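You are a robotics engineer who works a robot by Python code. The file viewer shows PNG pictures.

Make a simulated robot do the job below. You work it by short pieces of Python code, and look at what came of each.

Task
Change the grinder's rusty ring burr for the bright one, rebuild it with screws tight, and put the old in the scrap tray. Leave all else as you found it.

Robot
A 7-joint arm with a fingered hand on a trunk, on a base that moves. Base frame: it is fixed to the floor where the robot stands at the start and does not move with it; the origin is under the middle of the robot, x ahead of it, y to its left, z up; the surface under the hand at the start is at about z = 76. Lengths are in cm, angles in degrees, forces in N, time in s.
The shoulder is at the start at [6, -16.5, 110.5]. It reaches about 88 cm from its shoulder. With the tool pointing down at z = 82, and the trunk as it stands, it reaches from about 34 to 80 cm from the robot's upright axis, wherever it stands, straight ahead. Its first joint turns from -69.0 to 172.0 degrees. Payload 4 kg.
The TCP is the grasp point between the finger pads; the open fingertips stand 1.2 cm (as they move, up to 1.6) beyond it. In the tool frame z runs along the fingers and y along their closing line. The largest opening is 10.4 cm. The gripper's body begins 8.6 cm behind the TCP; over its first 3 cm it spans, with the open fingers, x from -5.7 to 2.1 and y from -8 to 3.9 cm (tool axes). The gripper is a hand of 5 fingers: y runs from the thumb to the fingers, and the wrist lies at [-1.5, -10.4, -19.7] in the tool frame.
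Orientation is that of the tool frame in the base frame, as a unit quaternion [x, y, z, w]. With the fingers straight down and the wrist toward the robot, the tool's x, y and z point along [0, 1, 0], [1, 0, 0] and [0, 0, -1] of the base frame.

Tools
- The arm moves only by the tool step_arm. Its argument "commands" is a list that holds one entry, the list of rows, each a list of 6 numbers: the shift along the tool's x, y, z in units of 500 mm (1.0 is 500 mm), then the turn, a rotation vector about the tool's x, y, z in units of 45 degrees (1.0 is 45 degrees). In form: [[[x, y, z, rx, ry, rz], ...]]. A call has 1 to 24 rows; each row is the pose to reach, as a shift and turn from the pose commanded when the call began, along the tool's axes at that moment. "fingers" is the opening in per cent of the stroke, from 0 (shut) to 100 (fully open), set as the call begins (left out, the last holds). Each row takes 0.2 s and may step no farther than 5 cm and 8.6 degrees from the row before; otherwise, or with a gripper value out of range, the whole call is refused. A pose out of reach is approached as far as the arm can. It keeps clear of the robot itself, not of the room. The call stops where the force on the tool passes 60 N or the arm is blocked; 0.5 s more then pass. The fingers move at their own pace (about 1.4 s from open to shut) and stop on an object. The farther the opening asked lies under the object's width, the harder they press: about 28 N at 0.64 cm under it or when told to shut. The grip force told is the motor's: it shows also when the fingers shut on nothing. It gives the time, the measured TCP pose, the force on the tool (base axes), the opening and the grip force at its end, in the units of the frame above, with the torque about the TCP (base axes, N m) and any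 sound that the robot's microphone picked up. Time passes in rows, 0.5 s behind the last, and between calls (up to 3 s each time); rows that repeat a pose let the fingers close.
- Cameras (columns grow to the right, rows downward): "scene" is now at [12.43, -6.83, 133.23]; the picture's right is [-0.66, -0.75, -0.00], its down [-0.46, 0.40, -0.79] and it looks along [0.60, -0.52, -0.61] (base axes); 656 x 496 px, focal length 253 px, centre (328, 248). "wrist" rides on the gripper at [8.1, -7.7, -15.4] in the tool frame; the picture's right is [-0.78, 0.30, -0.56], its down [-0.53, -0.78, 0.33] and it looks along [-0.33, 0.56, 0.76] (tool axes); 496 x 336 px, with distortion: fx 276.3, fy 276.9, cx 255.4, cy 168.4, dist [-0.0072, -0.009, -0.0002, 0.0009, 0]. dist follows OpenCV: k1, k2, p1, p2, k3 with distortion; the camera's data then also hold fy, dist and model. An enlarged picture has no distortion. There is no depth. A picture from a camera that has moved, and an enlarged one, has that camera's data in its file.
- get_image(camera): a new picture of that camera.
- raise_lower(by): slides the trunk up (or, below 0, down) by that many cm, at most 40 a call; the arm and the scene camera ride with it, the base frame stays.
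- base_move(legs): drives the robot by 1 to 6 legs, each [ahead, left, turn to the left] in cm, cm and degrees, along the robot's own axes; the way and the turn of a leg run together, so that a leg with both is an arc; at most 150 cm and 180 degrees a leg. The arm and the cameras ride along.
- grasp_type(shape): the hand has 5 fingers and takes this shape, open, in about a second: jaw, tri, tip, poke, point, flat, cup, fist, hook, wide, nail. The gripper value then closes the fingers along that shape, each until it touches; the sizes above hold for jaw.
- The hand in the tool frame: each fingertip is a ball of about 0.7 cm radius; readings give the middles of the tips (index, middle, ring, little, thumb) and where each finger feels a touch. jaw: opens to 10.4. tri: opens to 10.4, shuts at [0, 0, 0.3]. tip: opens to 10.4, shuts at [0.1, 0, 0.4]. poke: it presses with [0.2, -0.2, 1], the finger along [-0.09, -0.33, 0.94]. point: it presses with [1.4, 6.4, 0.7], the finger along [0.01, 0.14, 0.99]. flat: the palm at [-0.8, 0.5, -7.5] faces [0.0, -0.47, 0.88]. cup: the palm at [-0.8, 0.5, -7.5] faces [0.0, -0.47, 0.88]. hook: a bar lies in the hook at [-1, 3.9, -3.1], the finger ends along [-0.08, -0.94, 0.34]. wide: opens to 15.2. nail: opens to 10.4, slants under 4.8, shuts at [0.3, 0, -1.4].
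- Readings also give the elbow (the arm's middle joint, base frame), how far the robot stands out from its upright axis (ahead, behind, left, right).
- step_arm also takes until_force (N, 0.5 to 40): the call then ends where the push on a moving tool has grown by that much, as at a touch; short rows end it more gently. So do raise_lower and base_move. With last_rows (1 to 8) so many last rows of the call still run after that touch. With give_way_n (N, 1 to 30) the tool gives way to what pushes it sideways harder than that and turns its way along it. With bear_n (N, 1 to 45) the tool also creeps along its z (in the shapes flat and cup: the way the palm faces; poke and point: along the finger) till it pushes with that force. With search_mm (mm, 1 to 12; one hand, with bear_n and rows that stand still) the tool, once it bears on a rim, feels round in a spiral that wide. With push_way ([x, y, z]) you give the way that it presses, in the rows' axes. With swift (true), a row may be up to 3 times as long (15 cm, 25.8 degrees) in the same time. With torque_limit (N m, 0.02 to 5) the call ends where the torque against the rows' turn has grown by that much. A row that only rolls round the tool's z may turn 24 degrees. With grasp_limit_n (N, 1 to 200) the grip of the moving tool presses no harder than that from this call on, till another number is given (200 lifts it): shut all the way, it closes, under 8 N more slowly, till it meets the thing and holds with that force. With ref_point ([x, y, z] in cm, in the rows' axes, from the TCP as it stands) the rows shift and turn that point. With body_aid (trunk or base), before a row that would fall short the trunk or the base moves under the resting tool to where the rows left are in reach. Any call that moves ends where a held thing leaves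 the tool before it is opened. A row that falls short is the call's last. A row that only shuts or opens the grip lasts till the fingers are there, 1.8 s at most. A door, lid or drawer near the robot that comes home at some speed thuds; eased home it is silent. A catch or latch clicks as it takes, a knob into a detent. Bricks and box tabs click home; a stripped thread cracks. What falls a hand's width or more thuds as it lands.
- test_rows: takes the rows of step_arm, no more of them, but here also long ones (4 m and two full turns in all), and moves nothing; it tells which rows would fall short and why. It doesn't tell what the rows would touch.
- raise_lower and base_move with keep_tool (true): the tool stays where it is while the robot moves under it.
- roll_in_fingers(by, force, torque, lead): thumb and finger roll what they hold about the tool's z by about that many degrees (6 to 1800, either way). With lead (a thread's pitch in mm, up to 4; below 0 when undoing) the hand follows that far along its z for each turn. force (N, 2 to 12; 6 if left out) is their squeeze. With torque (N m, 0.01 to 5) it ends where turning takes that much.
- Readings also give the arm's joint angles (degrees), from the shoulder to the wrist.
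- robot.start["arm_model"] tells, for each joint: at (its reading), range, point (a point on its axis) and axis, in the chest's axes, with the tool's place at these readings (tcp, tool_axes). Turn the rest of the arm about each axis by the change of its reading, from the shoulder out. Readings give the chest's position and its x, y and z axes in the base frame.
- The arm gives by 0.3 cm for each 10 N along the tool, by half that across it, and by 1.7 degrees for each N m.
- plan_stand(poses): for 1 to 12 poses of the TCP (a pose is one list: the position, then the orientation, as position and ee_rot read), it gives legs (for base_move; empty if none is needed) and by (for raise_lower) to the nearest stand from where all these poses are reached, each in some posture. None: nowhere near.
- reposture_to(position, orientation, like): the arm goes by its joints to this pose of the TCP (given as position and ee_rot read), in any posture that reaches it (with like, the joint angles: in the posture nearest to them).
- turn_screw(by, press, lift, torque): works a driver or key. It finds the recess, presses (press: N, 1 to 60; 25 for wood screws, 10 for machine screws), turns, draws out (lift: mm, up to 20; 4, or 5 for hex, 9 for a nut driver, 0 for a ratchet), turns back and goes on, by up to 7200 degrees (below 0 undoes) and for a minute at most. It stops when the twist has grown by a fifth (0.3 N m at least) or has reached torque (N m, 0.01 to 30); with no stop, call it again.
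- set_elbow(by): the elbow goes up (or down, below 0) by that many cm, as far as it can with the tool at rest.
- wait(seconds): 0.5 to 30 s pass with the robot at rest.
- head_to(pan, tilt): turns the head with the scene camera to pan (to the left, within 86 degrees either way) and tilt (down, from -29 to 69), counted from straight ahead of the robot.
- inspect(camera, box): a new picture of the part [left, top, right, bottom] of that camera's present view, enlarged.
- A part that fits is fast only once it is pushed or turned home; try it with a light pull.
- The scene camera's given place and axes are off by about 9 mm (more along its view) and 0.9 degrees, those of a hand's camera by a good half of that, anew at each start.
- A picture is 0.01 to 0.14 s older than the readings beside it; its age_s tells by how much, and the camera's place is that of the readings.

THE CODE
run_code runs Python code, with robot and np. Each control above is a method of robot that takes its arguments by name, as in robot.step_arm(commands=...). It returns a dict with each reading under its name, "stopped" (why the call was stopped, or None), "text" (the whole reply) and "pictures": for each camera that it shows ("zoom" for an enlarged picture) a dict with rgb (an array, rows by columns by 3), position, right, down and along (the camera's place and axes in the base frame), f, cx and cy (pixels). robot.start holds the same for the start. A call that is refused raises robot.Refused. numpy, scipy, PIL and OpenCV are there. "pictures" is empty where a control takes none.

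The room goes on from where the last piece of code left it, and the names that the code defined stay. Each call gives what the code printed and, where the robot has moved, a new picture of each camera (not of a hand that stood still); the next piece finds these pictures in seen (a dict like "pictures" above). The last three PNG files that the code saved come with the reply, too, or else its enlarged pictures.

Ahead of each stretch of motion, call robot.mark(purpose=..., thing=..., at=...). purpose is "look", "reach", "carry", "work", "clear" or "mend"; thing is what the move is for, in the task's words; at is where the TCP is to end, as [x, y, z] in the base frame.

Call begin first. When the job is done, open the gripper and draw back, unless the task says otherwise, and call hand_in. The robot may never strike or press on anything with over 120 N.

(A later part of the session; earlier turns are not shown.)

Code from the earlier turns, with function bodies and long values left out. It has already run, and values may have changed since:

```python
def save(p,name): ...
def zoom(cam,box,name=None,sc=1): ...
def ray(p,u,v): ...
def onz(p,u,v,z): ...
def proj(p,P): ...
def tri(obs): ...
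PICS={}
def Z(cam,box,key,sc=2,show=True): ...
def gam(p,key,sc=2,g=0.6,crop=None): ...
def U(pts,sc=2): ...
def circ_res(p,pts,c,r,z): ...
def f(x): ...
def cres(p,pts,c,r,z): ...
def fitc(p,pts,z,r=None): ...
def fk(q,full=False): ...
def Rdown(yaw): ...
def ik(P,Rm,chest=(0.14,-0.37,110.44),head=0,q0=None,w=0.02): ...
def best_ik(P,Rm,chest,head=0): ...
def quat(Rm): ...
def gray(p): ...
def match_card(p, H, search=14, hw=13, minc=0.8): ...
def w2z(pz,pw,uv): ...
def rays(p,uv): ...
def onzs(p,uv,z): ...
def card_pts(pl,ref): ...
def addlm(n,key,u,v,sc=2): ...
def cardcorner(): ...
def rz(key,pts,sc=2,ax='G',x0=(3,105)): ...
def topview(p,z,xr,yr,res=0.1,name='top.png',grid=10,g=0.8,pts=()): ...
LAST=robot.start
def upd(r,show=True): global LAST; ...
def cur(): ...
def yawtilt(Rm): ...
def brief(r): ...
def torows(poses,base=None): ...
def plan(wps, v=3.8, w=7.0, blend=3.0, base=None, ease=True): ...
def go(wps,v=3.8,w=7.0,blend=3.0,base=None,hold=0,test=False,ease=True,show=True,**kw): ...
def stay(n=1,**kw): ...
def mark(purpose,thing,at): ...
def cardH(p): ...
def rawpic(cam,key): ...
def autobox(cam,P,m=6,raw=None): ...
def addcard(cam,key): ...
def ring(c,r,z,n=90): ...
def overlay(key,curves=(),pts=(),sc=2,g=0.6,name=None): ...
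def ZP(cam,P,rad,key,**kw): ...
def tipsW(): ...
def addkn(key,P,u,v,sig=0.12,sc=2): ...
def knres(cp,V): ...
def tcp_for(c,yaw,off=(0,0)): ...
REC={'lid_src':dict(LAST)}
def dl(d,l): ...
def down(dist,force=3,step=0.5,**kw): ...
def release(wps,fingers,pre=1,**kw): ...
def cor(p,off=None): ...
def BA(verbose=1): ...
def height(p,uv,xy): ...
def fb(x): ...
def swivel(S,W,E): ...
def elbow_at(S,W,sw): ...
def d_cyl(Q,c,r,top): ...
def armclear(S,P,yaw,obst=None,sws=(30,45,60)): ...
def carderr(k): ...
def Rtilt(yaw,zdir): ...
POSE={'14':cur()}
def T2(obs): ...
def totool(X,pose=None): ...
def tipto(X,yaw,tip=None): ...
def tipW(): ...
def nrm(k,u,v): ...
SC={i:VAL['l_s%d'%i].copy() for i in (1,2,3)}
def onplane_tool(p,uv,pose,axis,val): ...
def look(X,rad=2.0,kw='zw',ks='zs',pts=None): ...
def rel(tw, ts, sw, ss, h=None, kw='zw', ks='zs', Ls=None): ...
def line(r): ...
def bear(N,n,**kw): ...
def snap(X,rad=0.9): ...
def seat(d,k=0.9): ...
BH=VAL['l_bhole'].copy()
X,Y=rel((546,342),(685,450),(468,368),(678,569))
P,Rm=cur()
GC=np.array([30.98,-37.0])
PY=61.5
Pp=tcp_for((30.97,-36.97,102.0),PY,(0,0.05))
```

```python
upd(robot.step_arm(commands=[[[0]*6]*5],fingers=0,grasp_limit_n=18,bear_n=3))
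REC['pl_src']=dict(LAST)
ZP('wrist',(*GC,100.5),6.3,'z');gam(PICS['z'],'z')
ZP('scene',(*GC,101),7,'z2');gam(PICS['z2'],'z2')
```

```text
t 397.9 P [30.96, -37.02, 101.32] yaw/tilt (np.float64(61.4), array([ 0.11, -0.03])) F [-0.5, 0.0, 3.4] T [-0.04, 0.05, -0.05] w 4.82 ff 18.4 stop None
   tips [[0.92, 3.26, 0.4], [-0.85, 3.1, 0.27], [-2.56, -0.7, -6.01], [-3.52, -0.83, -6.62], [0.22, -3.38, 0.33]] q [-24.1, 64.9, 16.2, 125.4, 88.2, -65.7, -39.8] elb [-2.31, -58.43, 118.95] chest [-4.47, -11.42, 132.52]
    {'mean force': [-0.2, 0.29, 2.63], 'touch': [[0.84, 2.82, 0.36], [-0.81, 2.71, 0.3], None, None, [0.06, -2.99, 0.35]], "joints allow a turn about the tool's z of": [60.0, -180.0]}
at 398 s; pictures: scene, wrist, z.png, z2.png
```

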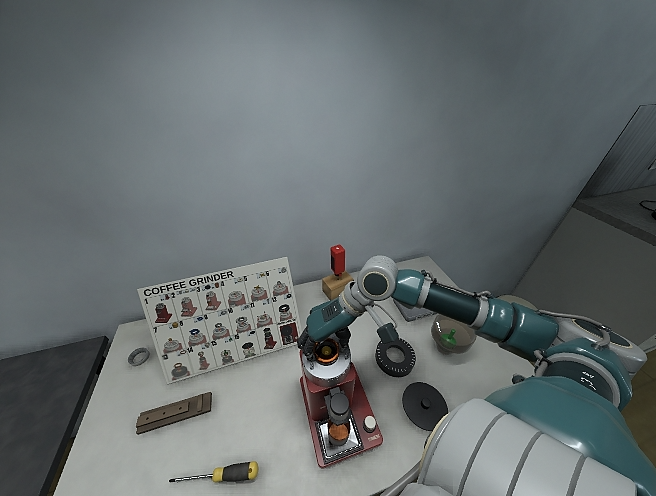

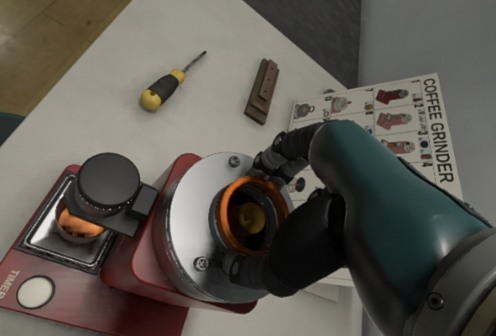

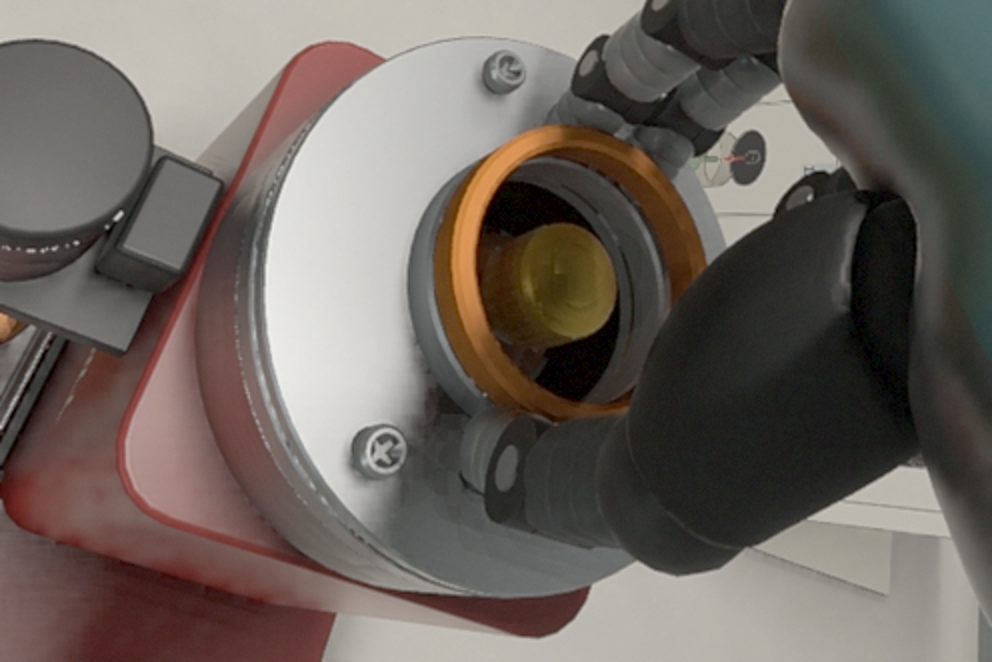

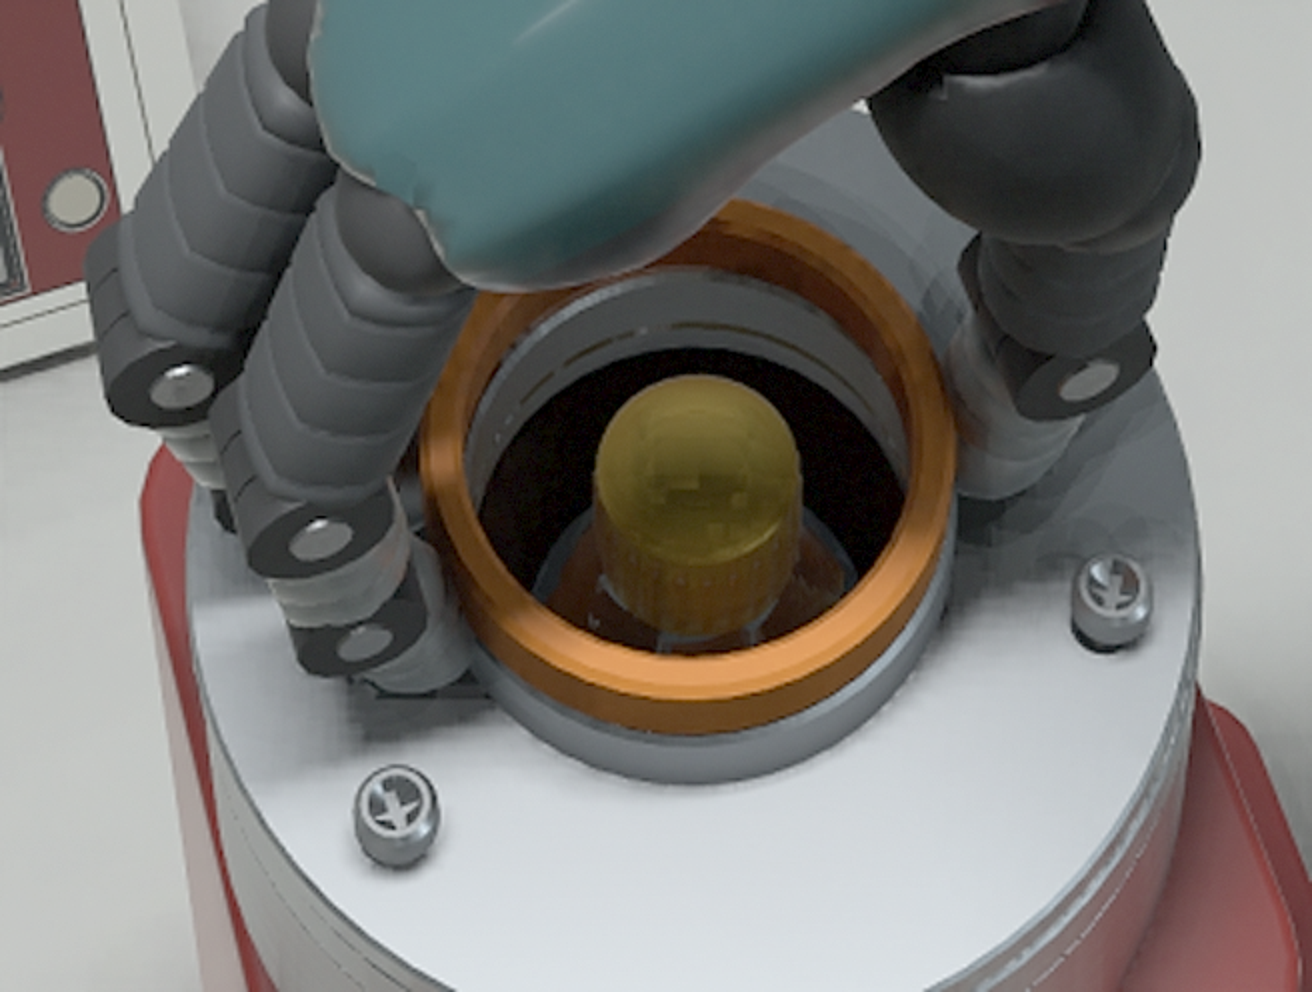

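```python
mark('carry','burr plate',(39,-66,77.6))
P,Rm=cur()
upd(robot.step_arm(commands=[torows([(P+[0,0,0.15*(i+1)],Rm) for i in range(7)])],until_force=9))
ZP('wrist',(*GC,100.5),6.3,'z');gam(PICS['z'],'z')
ZP('scene',(*GC,101),7.5,'z2');gam(PICS['z2'],'z2')
```

```text
t 399.6 P [30.88, -37.06, 102.2] yaw/tilt (np.float64(61.51), array([0.14, 0.08])) F [0.0, 0.0, -1.2] T [0.02, 0.01, -0.01] w 4.2 ff 18.4 stop None
   tips [[0.96, 2.76, 0.44], [-0.87, 2.88, 0.39], [-2.52, -0.48, -6.48], [-3.7, -0.56, -7.02], [0.0, -2.97, 0.24]] q [-24.5, 65.2, 18.2, 126.2, 89.2, -66.8, -39.1] elb [-2.27, -58.51, 119.16] chest [-4.42, -11.47, 132.52]
    {'touch': [[0.82, 2.62, 0.38], [-0.56, 2.79, 0.9], None, None, [-0.04, -2.8, 0.29]], "joints allow a turn about the tool's z of": [60.0, -180.0]}
at 400 s; pictures: scene, wrist, z.png, z2.png
```

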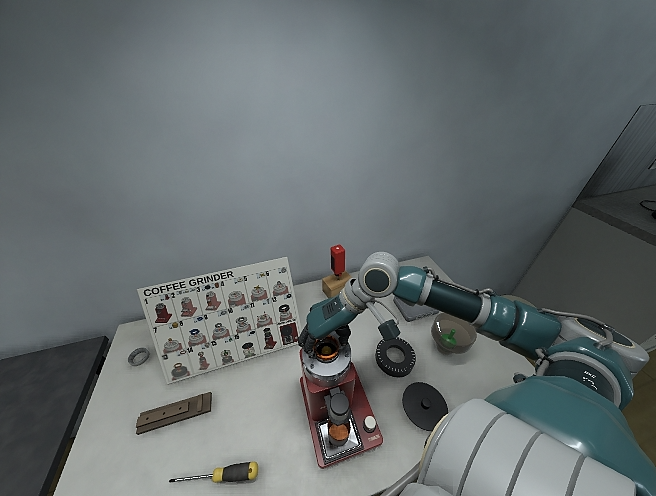

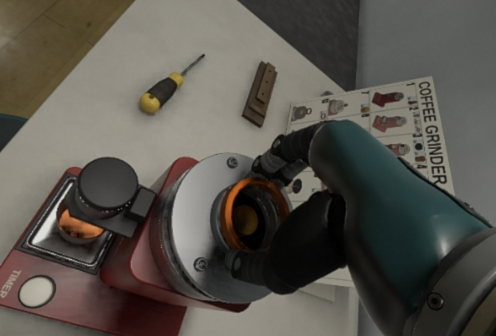

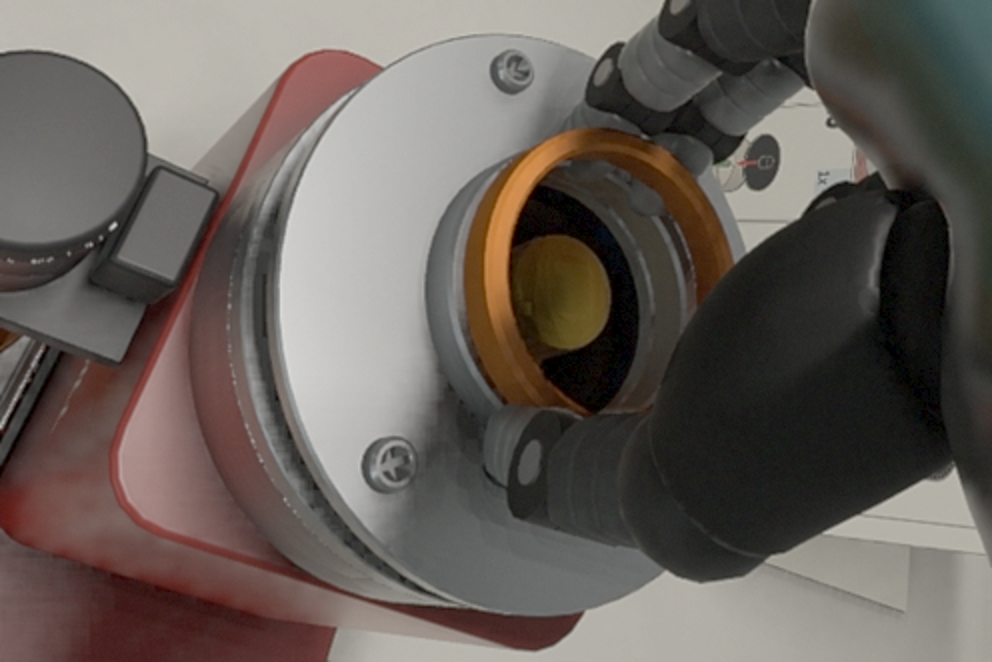

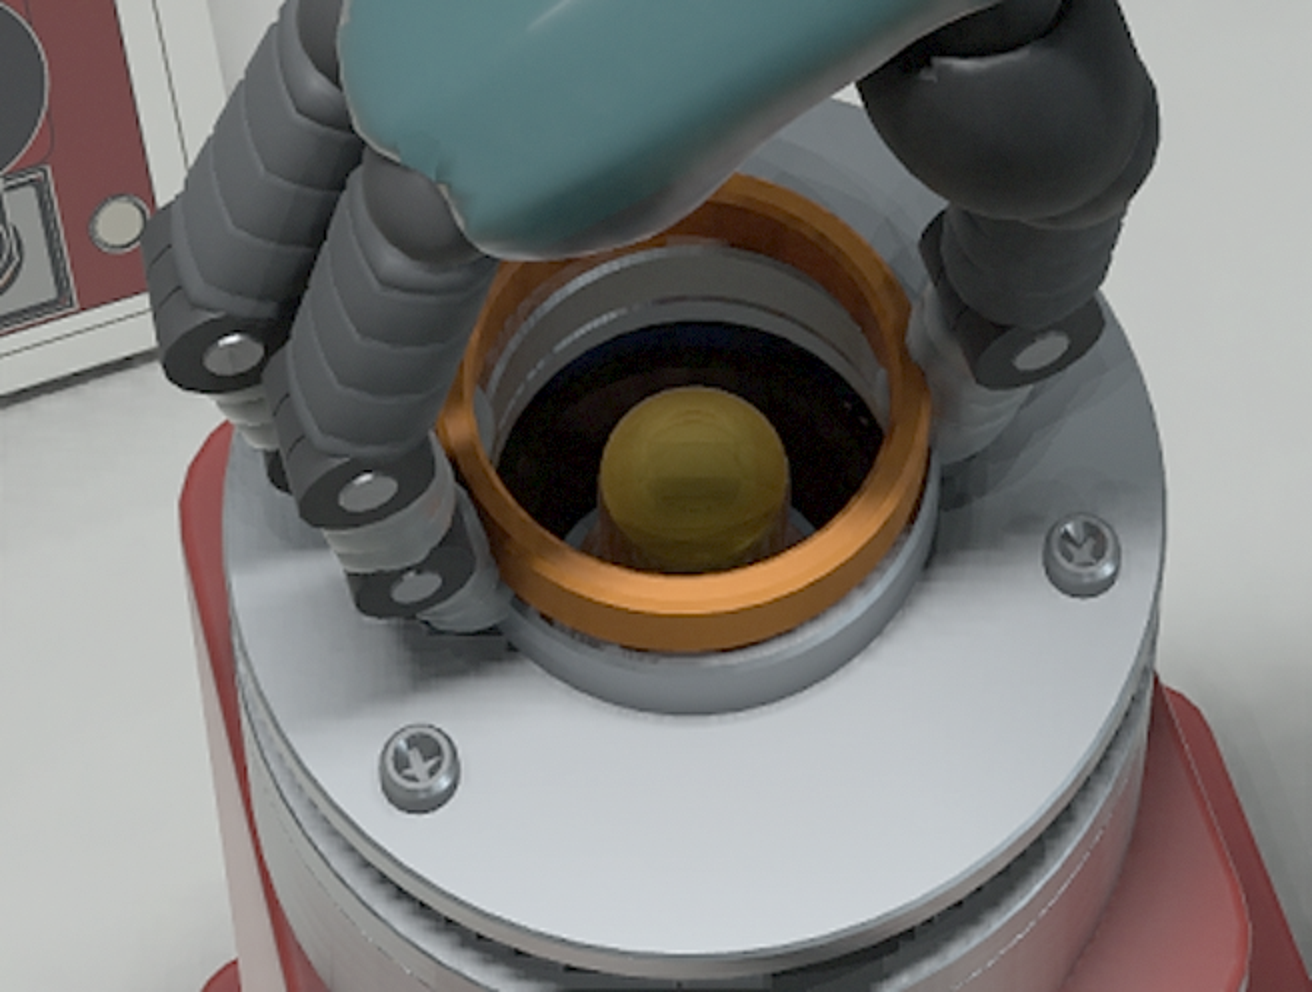

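```python
stay(3,fingers=0,grasp_limit_n=8)
ZP('wrist',(*GC,100.5),6.3,'z');gam(PICS['z'],'z')
ZP('scene',(*GC,101),7.5,'z2');gam(PICS['z2'],'z2')
```

```text
t 400.9 P [30.88, -37.06, 102.18] yaw/tilt (np.float64(61.51), array([0.14, 0.08])) F [0.4, 0.4, -0.8] T [-0.01, -0.02, -0.01] w 4.26 ff 8.4 stop None
   tips [[0.96, 2.76, 0.44], [-0.87, 2.88, 0.39], [-2.52, -0.48, -6.48], [-3.7, -0.56, -7.02], [0.13, -3.1, 0.36]] q [-24.5, 65.2, 18.2, 126.2, 89.1, -66.7, -39.1] elb [-2.27, -58.51, 119.16] chest [-4.42, -11.47, 132.52]
    {'mean force': [-0.1, -0.05, -1.44], 'touch': [[0.78, 2.68, 0.36], [-0.72, 2.73, 0.8], None, None, [0.0, -2.94, 0.38]], "joints allow a turn about the tool's z of": [60.0, -180.0]}
at 401 s; pictures: scene, wrist, z.png, z2.png
```

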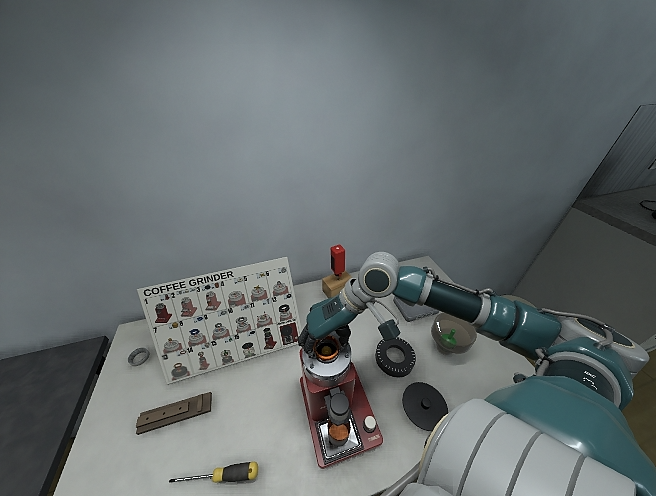

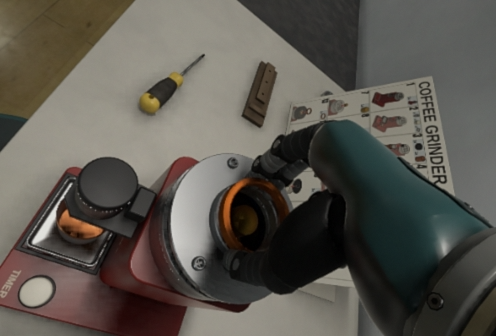

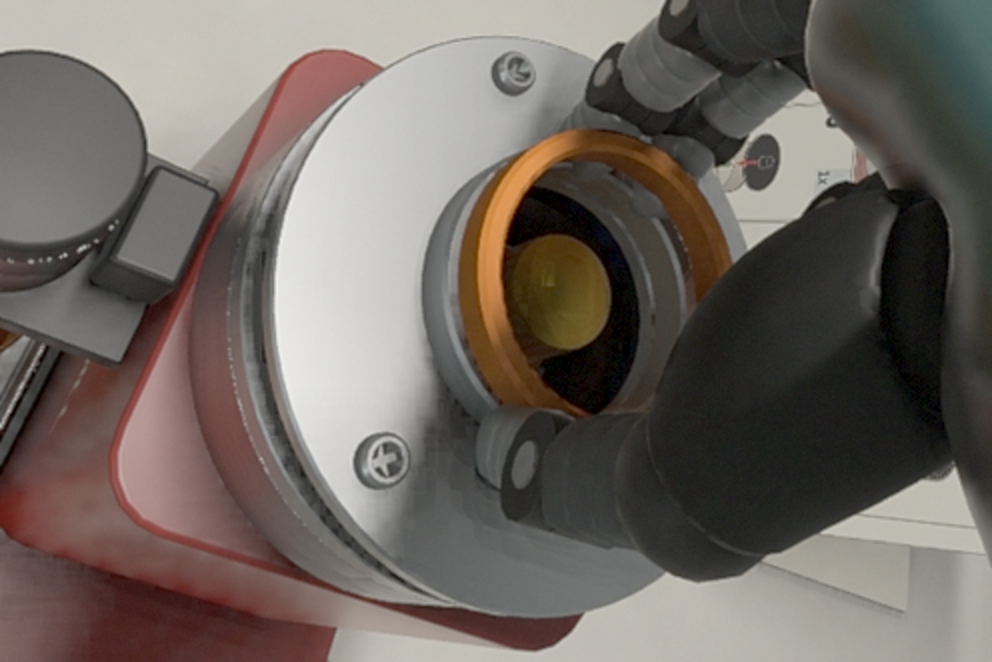

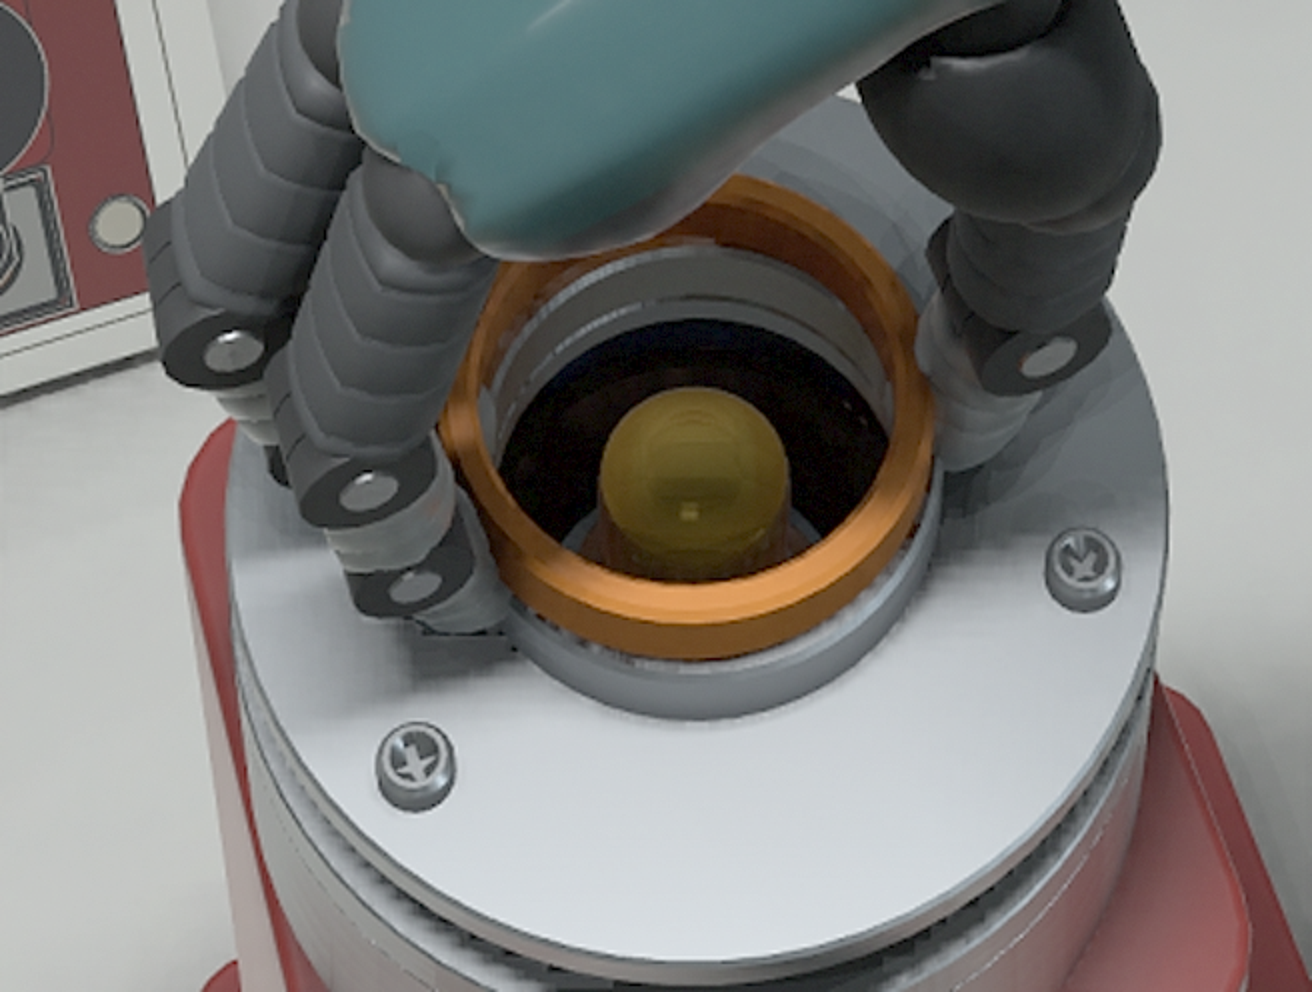

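```python
P,Rm=cur()
go([(P+[0,0,3.6],Rm)],v=0.6)
ZP('wrist',(*GC,104),7,'w20');gam(PICS['w20'],'w20')
ZP('scene',(*GC,102.5),8,'s20');gam(PICS['s20'],'s20')
ZP('scene',(25.2,-61.3,78.5),8,'s20c');overlay('s20c',[ring((25.2,-61.3),6.05,78.8),ring((25.2,-61.3),2.9,78.9,40)])
POSE['20']=cur()
```

```text
t 402.3 P [31.06, -36.97, 103.78] yaw/tilt (np.float64(61.51), array([0.14, 0.08])) F [0.2, 0.2, 0.1] T [-0.03, -0.02, 0.02] w 1.83 ff 0.0 stop stopped in row 5: the held thing left the tool; the commanded pose is now the measured one
   tips [[0.88, 1.73, 0.54], [-0.98, 1.66, 0.35], [-2.45, -0.69, -5.58], [-3.56, -0.88, -6.27], [-0.08, -1.84, 0.35]] q [-24.1, 66.0, 20.1, 127.0, 90.6, -68.2, -37.8] elb [-2.27, -58.86, 119.84] chest [-4.43, -11.46, 132.52]
    {"joints allow a turn about the tool's z of": [50.0, -180.0], 'heard': 'thud', 'stopped in row 5': 'the held thing left the tool; the commanded pose is now the measured one'}
at 403 s; pictures: scene, wrist, w20.png, s20.png, s20c.png
```

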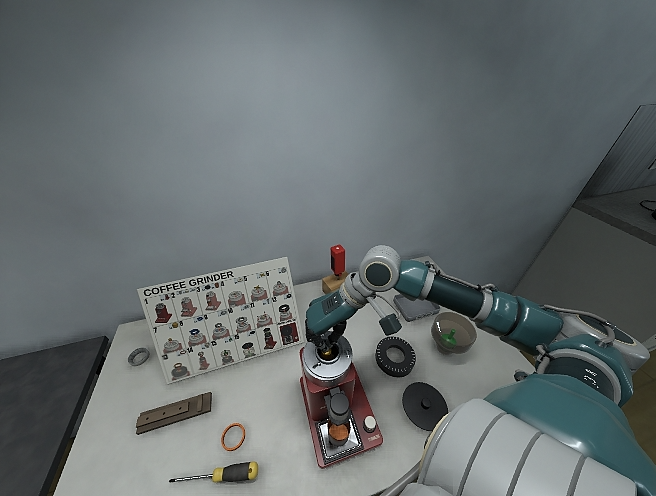

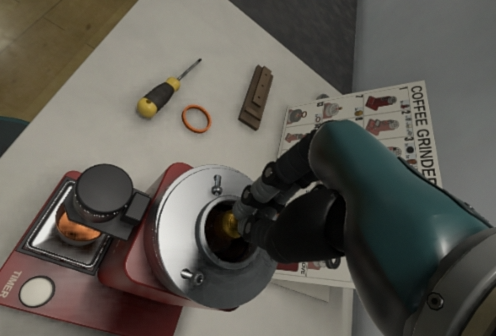

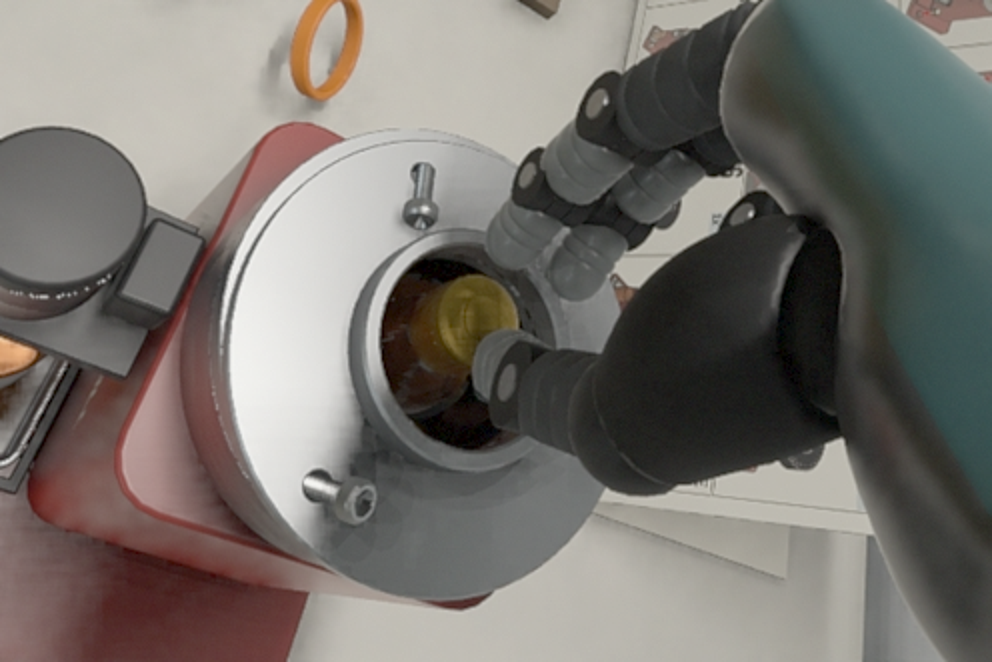

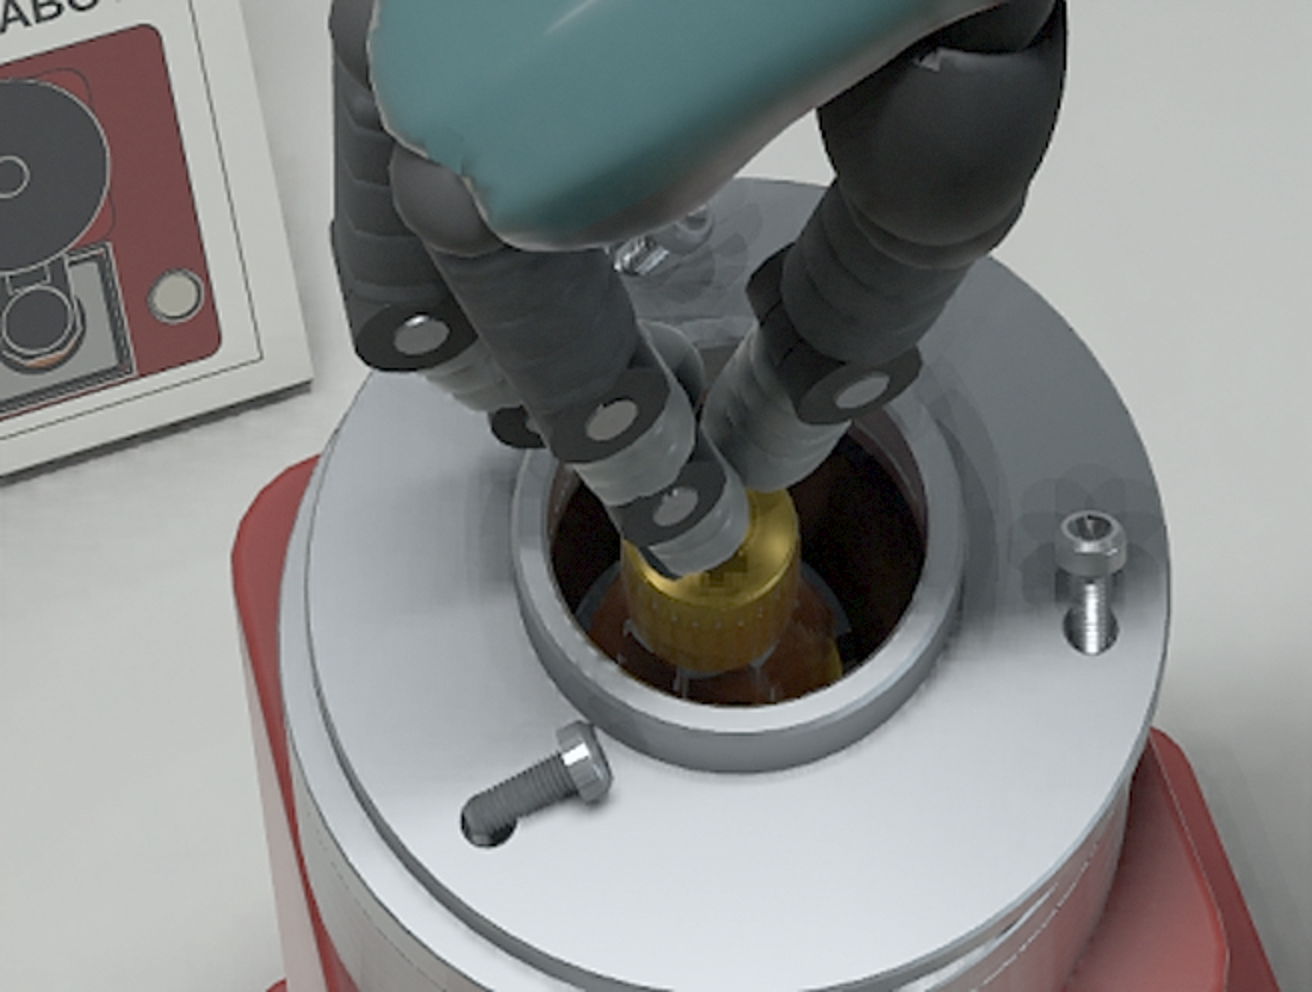

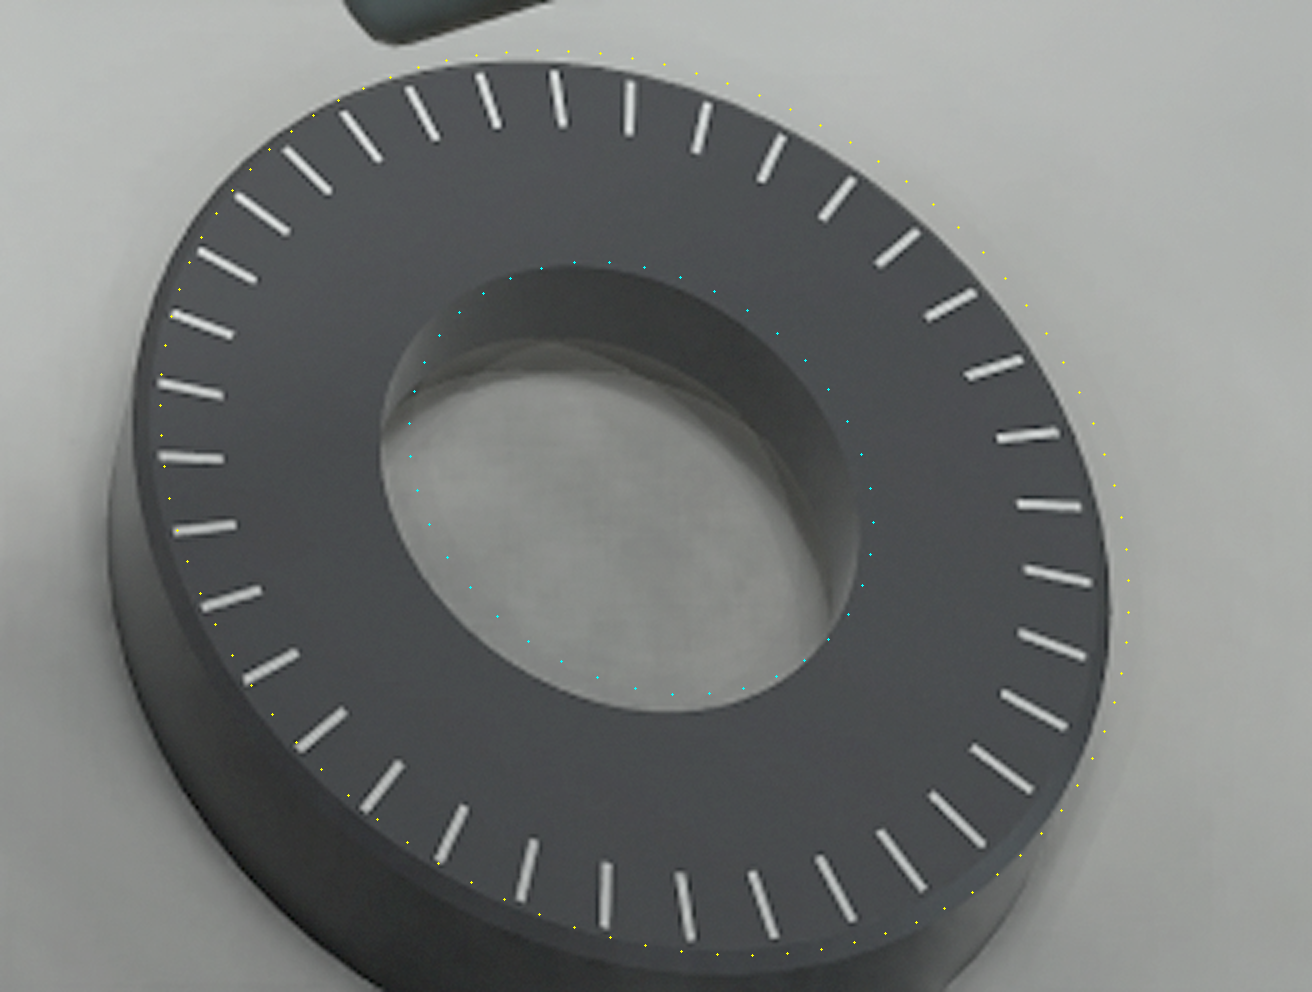

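```python
import inspect as _i
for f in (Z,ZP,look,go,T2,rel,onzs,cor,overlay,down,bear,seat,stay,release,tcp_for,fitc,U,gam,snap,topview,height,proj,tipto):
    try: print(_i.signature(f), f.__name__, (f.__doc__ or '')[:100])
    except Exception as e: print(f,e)
r=robot.get_image(camera='scene'); 
r2=robot.get_image(camera='wrist')
from PIL import Image
Image.fromarray(r['pictures']['scene']['rgb']).resize((1312,992),Image.LANCZOS).save('sc.png')
Image.fromarray(r2['pictures']['wrist']['rgb']).resize((992,672),Image.LANCZOS).save('wr.png')
print(r['text'])
```

```text
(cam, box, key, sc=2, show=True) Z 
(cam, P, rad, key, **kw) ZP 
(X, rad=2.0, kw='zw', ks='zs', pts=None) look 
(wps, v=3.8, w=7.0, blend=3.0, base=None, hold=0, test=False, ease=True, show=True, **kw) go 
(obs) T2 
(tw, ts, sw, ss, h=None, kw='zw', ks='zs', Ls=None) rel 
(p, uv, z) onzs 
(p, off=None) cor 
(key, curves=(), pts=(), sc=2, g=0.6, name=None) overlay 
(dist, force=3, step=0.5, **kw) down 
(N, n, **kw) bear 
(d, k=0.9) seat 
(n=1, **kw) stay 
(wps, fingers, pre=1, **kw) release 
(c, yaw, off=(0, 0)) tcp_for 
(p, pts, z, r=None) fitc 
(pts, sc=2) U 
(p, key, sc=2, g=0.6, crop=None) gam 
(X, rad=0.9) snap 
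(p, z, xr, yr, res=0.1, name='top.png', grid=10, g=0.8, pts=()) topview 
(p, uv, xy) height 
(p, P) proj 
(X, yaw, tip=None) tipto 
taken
at 403 s; pictures: sc.png, wr.png
```

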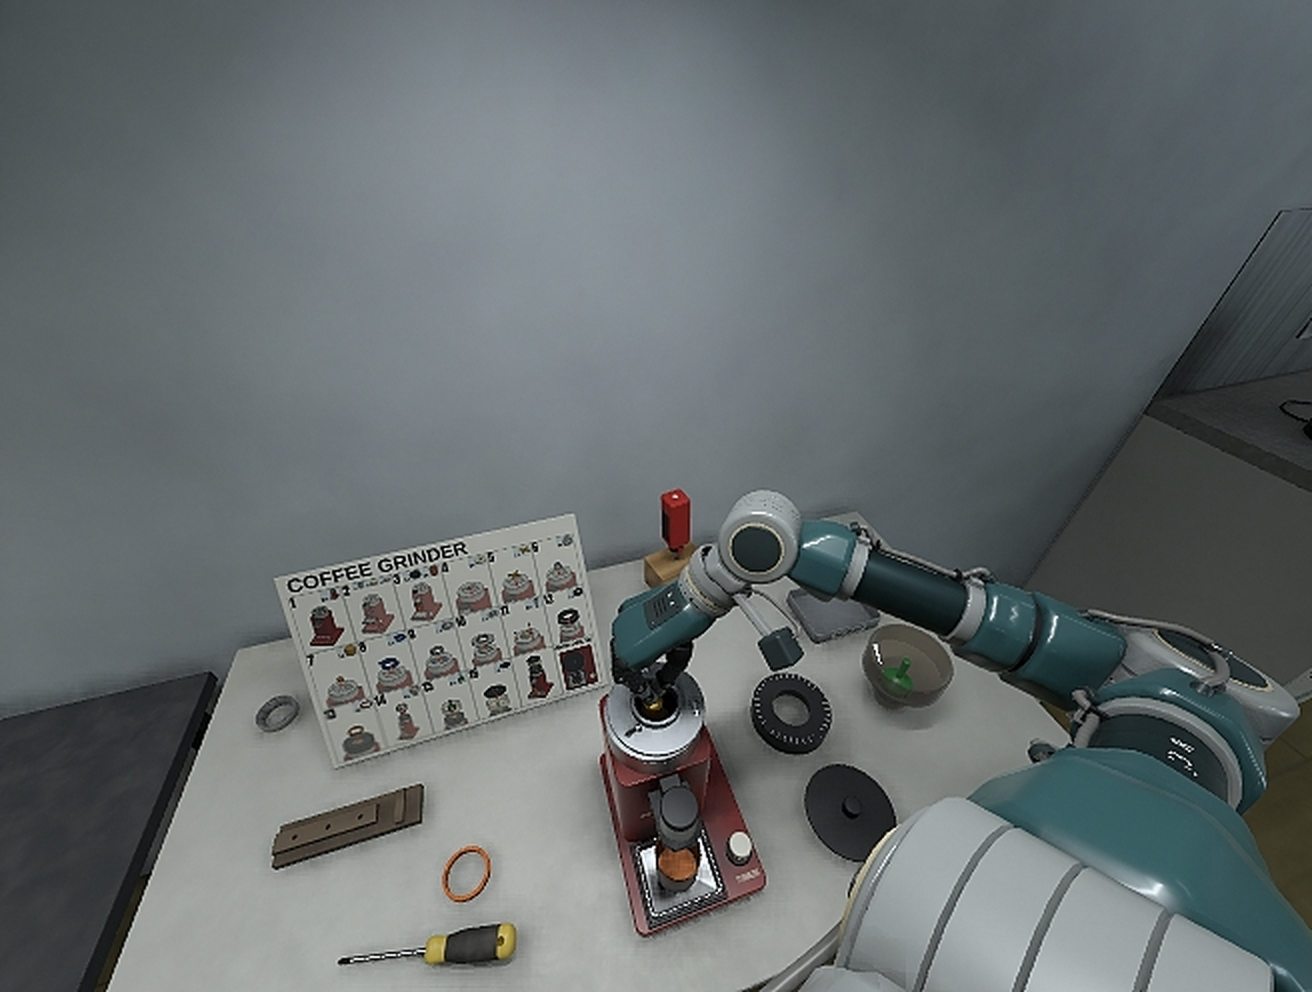

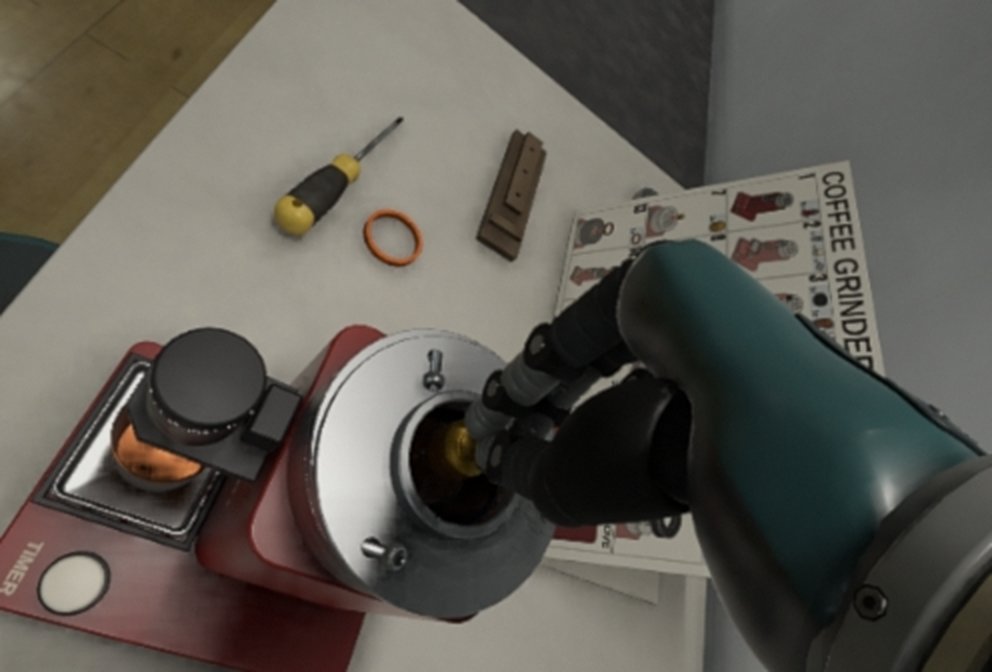

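```python
look(np.array([GC[0],GC[1],100.0]),rad=7.5)
```

```text
zw [array([382., 372.]), array([551., 298.])]
zs [array([693., 927.]), array([704., 471.])]
at 403 s; pictures: zw.png, zs.png
```

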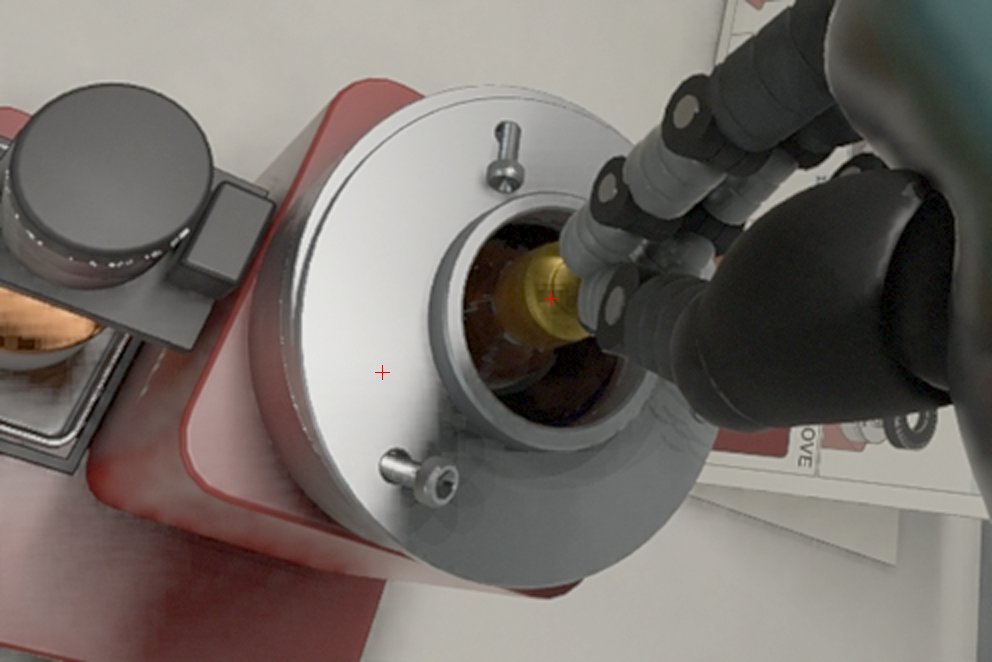

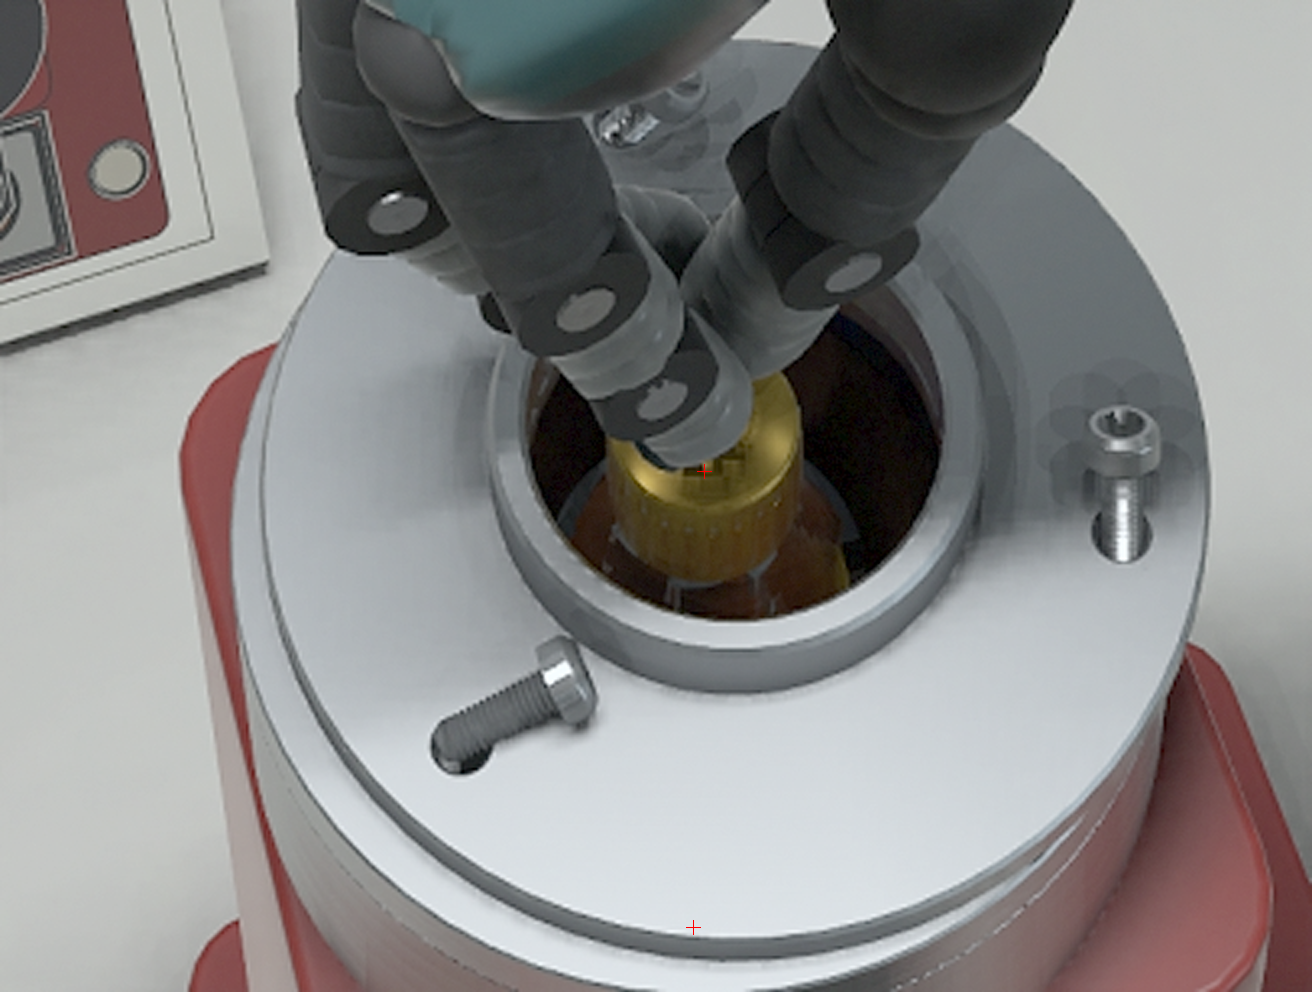

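```python
ZP('scene',np.array([35.0,-39.3,100.6]),2.2,'s1');overlay('s1',g=0.5)
ZP('scene',np.array([27.2,-40.0,100.6]),1.8,'s2');overlay('s2')
ZP('wrist',np.array([27.2,-40.0,100.6]),1.8,'w2');overlay('w2')
print(LAST['text'])
```

```text
clock: 402.3
position: [31.06, -36.97, 103.78]
ee_rot: [0.246, 0.969, 0.001, 0.001]
contact_force: [0.2, 0.2, 0.1]
ft_torque: [-0.03, -0.02, 0.02]
gripper_width: 1.83
finger_force: 0.0
shape: tri
fingertips: [[0.88, 1.73, 0.54], [-0.98, 1.66, 0.35], [-2.45, -0.69, -5.58], [-3.56, -0.88, -6.27], [-0.08, -1.84, 0.35]]
joint angles: [-24.1, 66.0, 20.1, 127.0, 90.6, -68.2, -37.8]
elbow: [-2.27, -58.86, 119.84]
joints allow a turn about the tool's z of: [50.0, -180.0]
trunk travel left (down, up): [-82.0, 9.0]
robot x, y, heading: [-4.58, -10.83, -0.1]
stands out: [42.0, 24.0, 24.0, 56.0]
chest position: [-4.43, -11.46, 132.52]
chest axes: [[1.0, 0.0019, -0.0009], [-0.0019, 1.0, 0.0037], [0.0009, -0.0037, 1.0]]
head pan, tilt: [-41.1, 37.3]
heard: thud
stopped in row 5: the held thing left the tool; the commanded pose is now the measured one
at 403 s; pictures: s1.png, s2.png, w2.png
```

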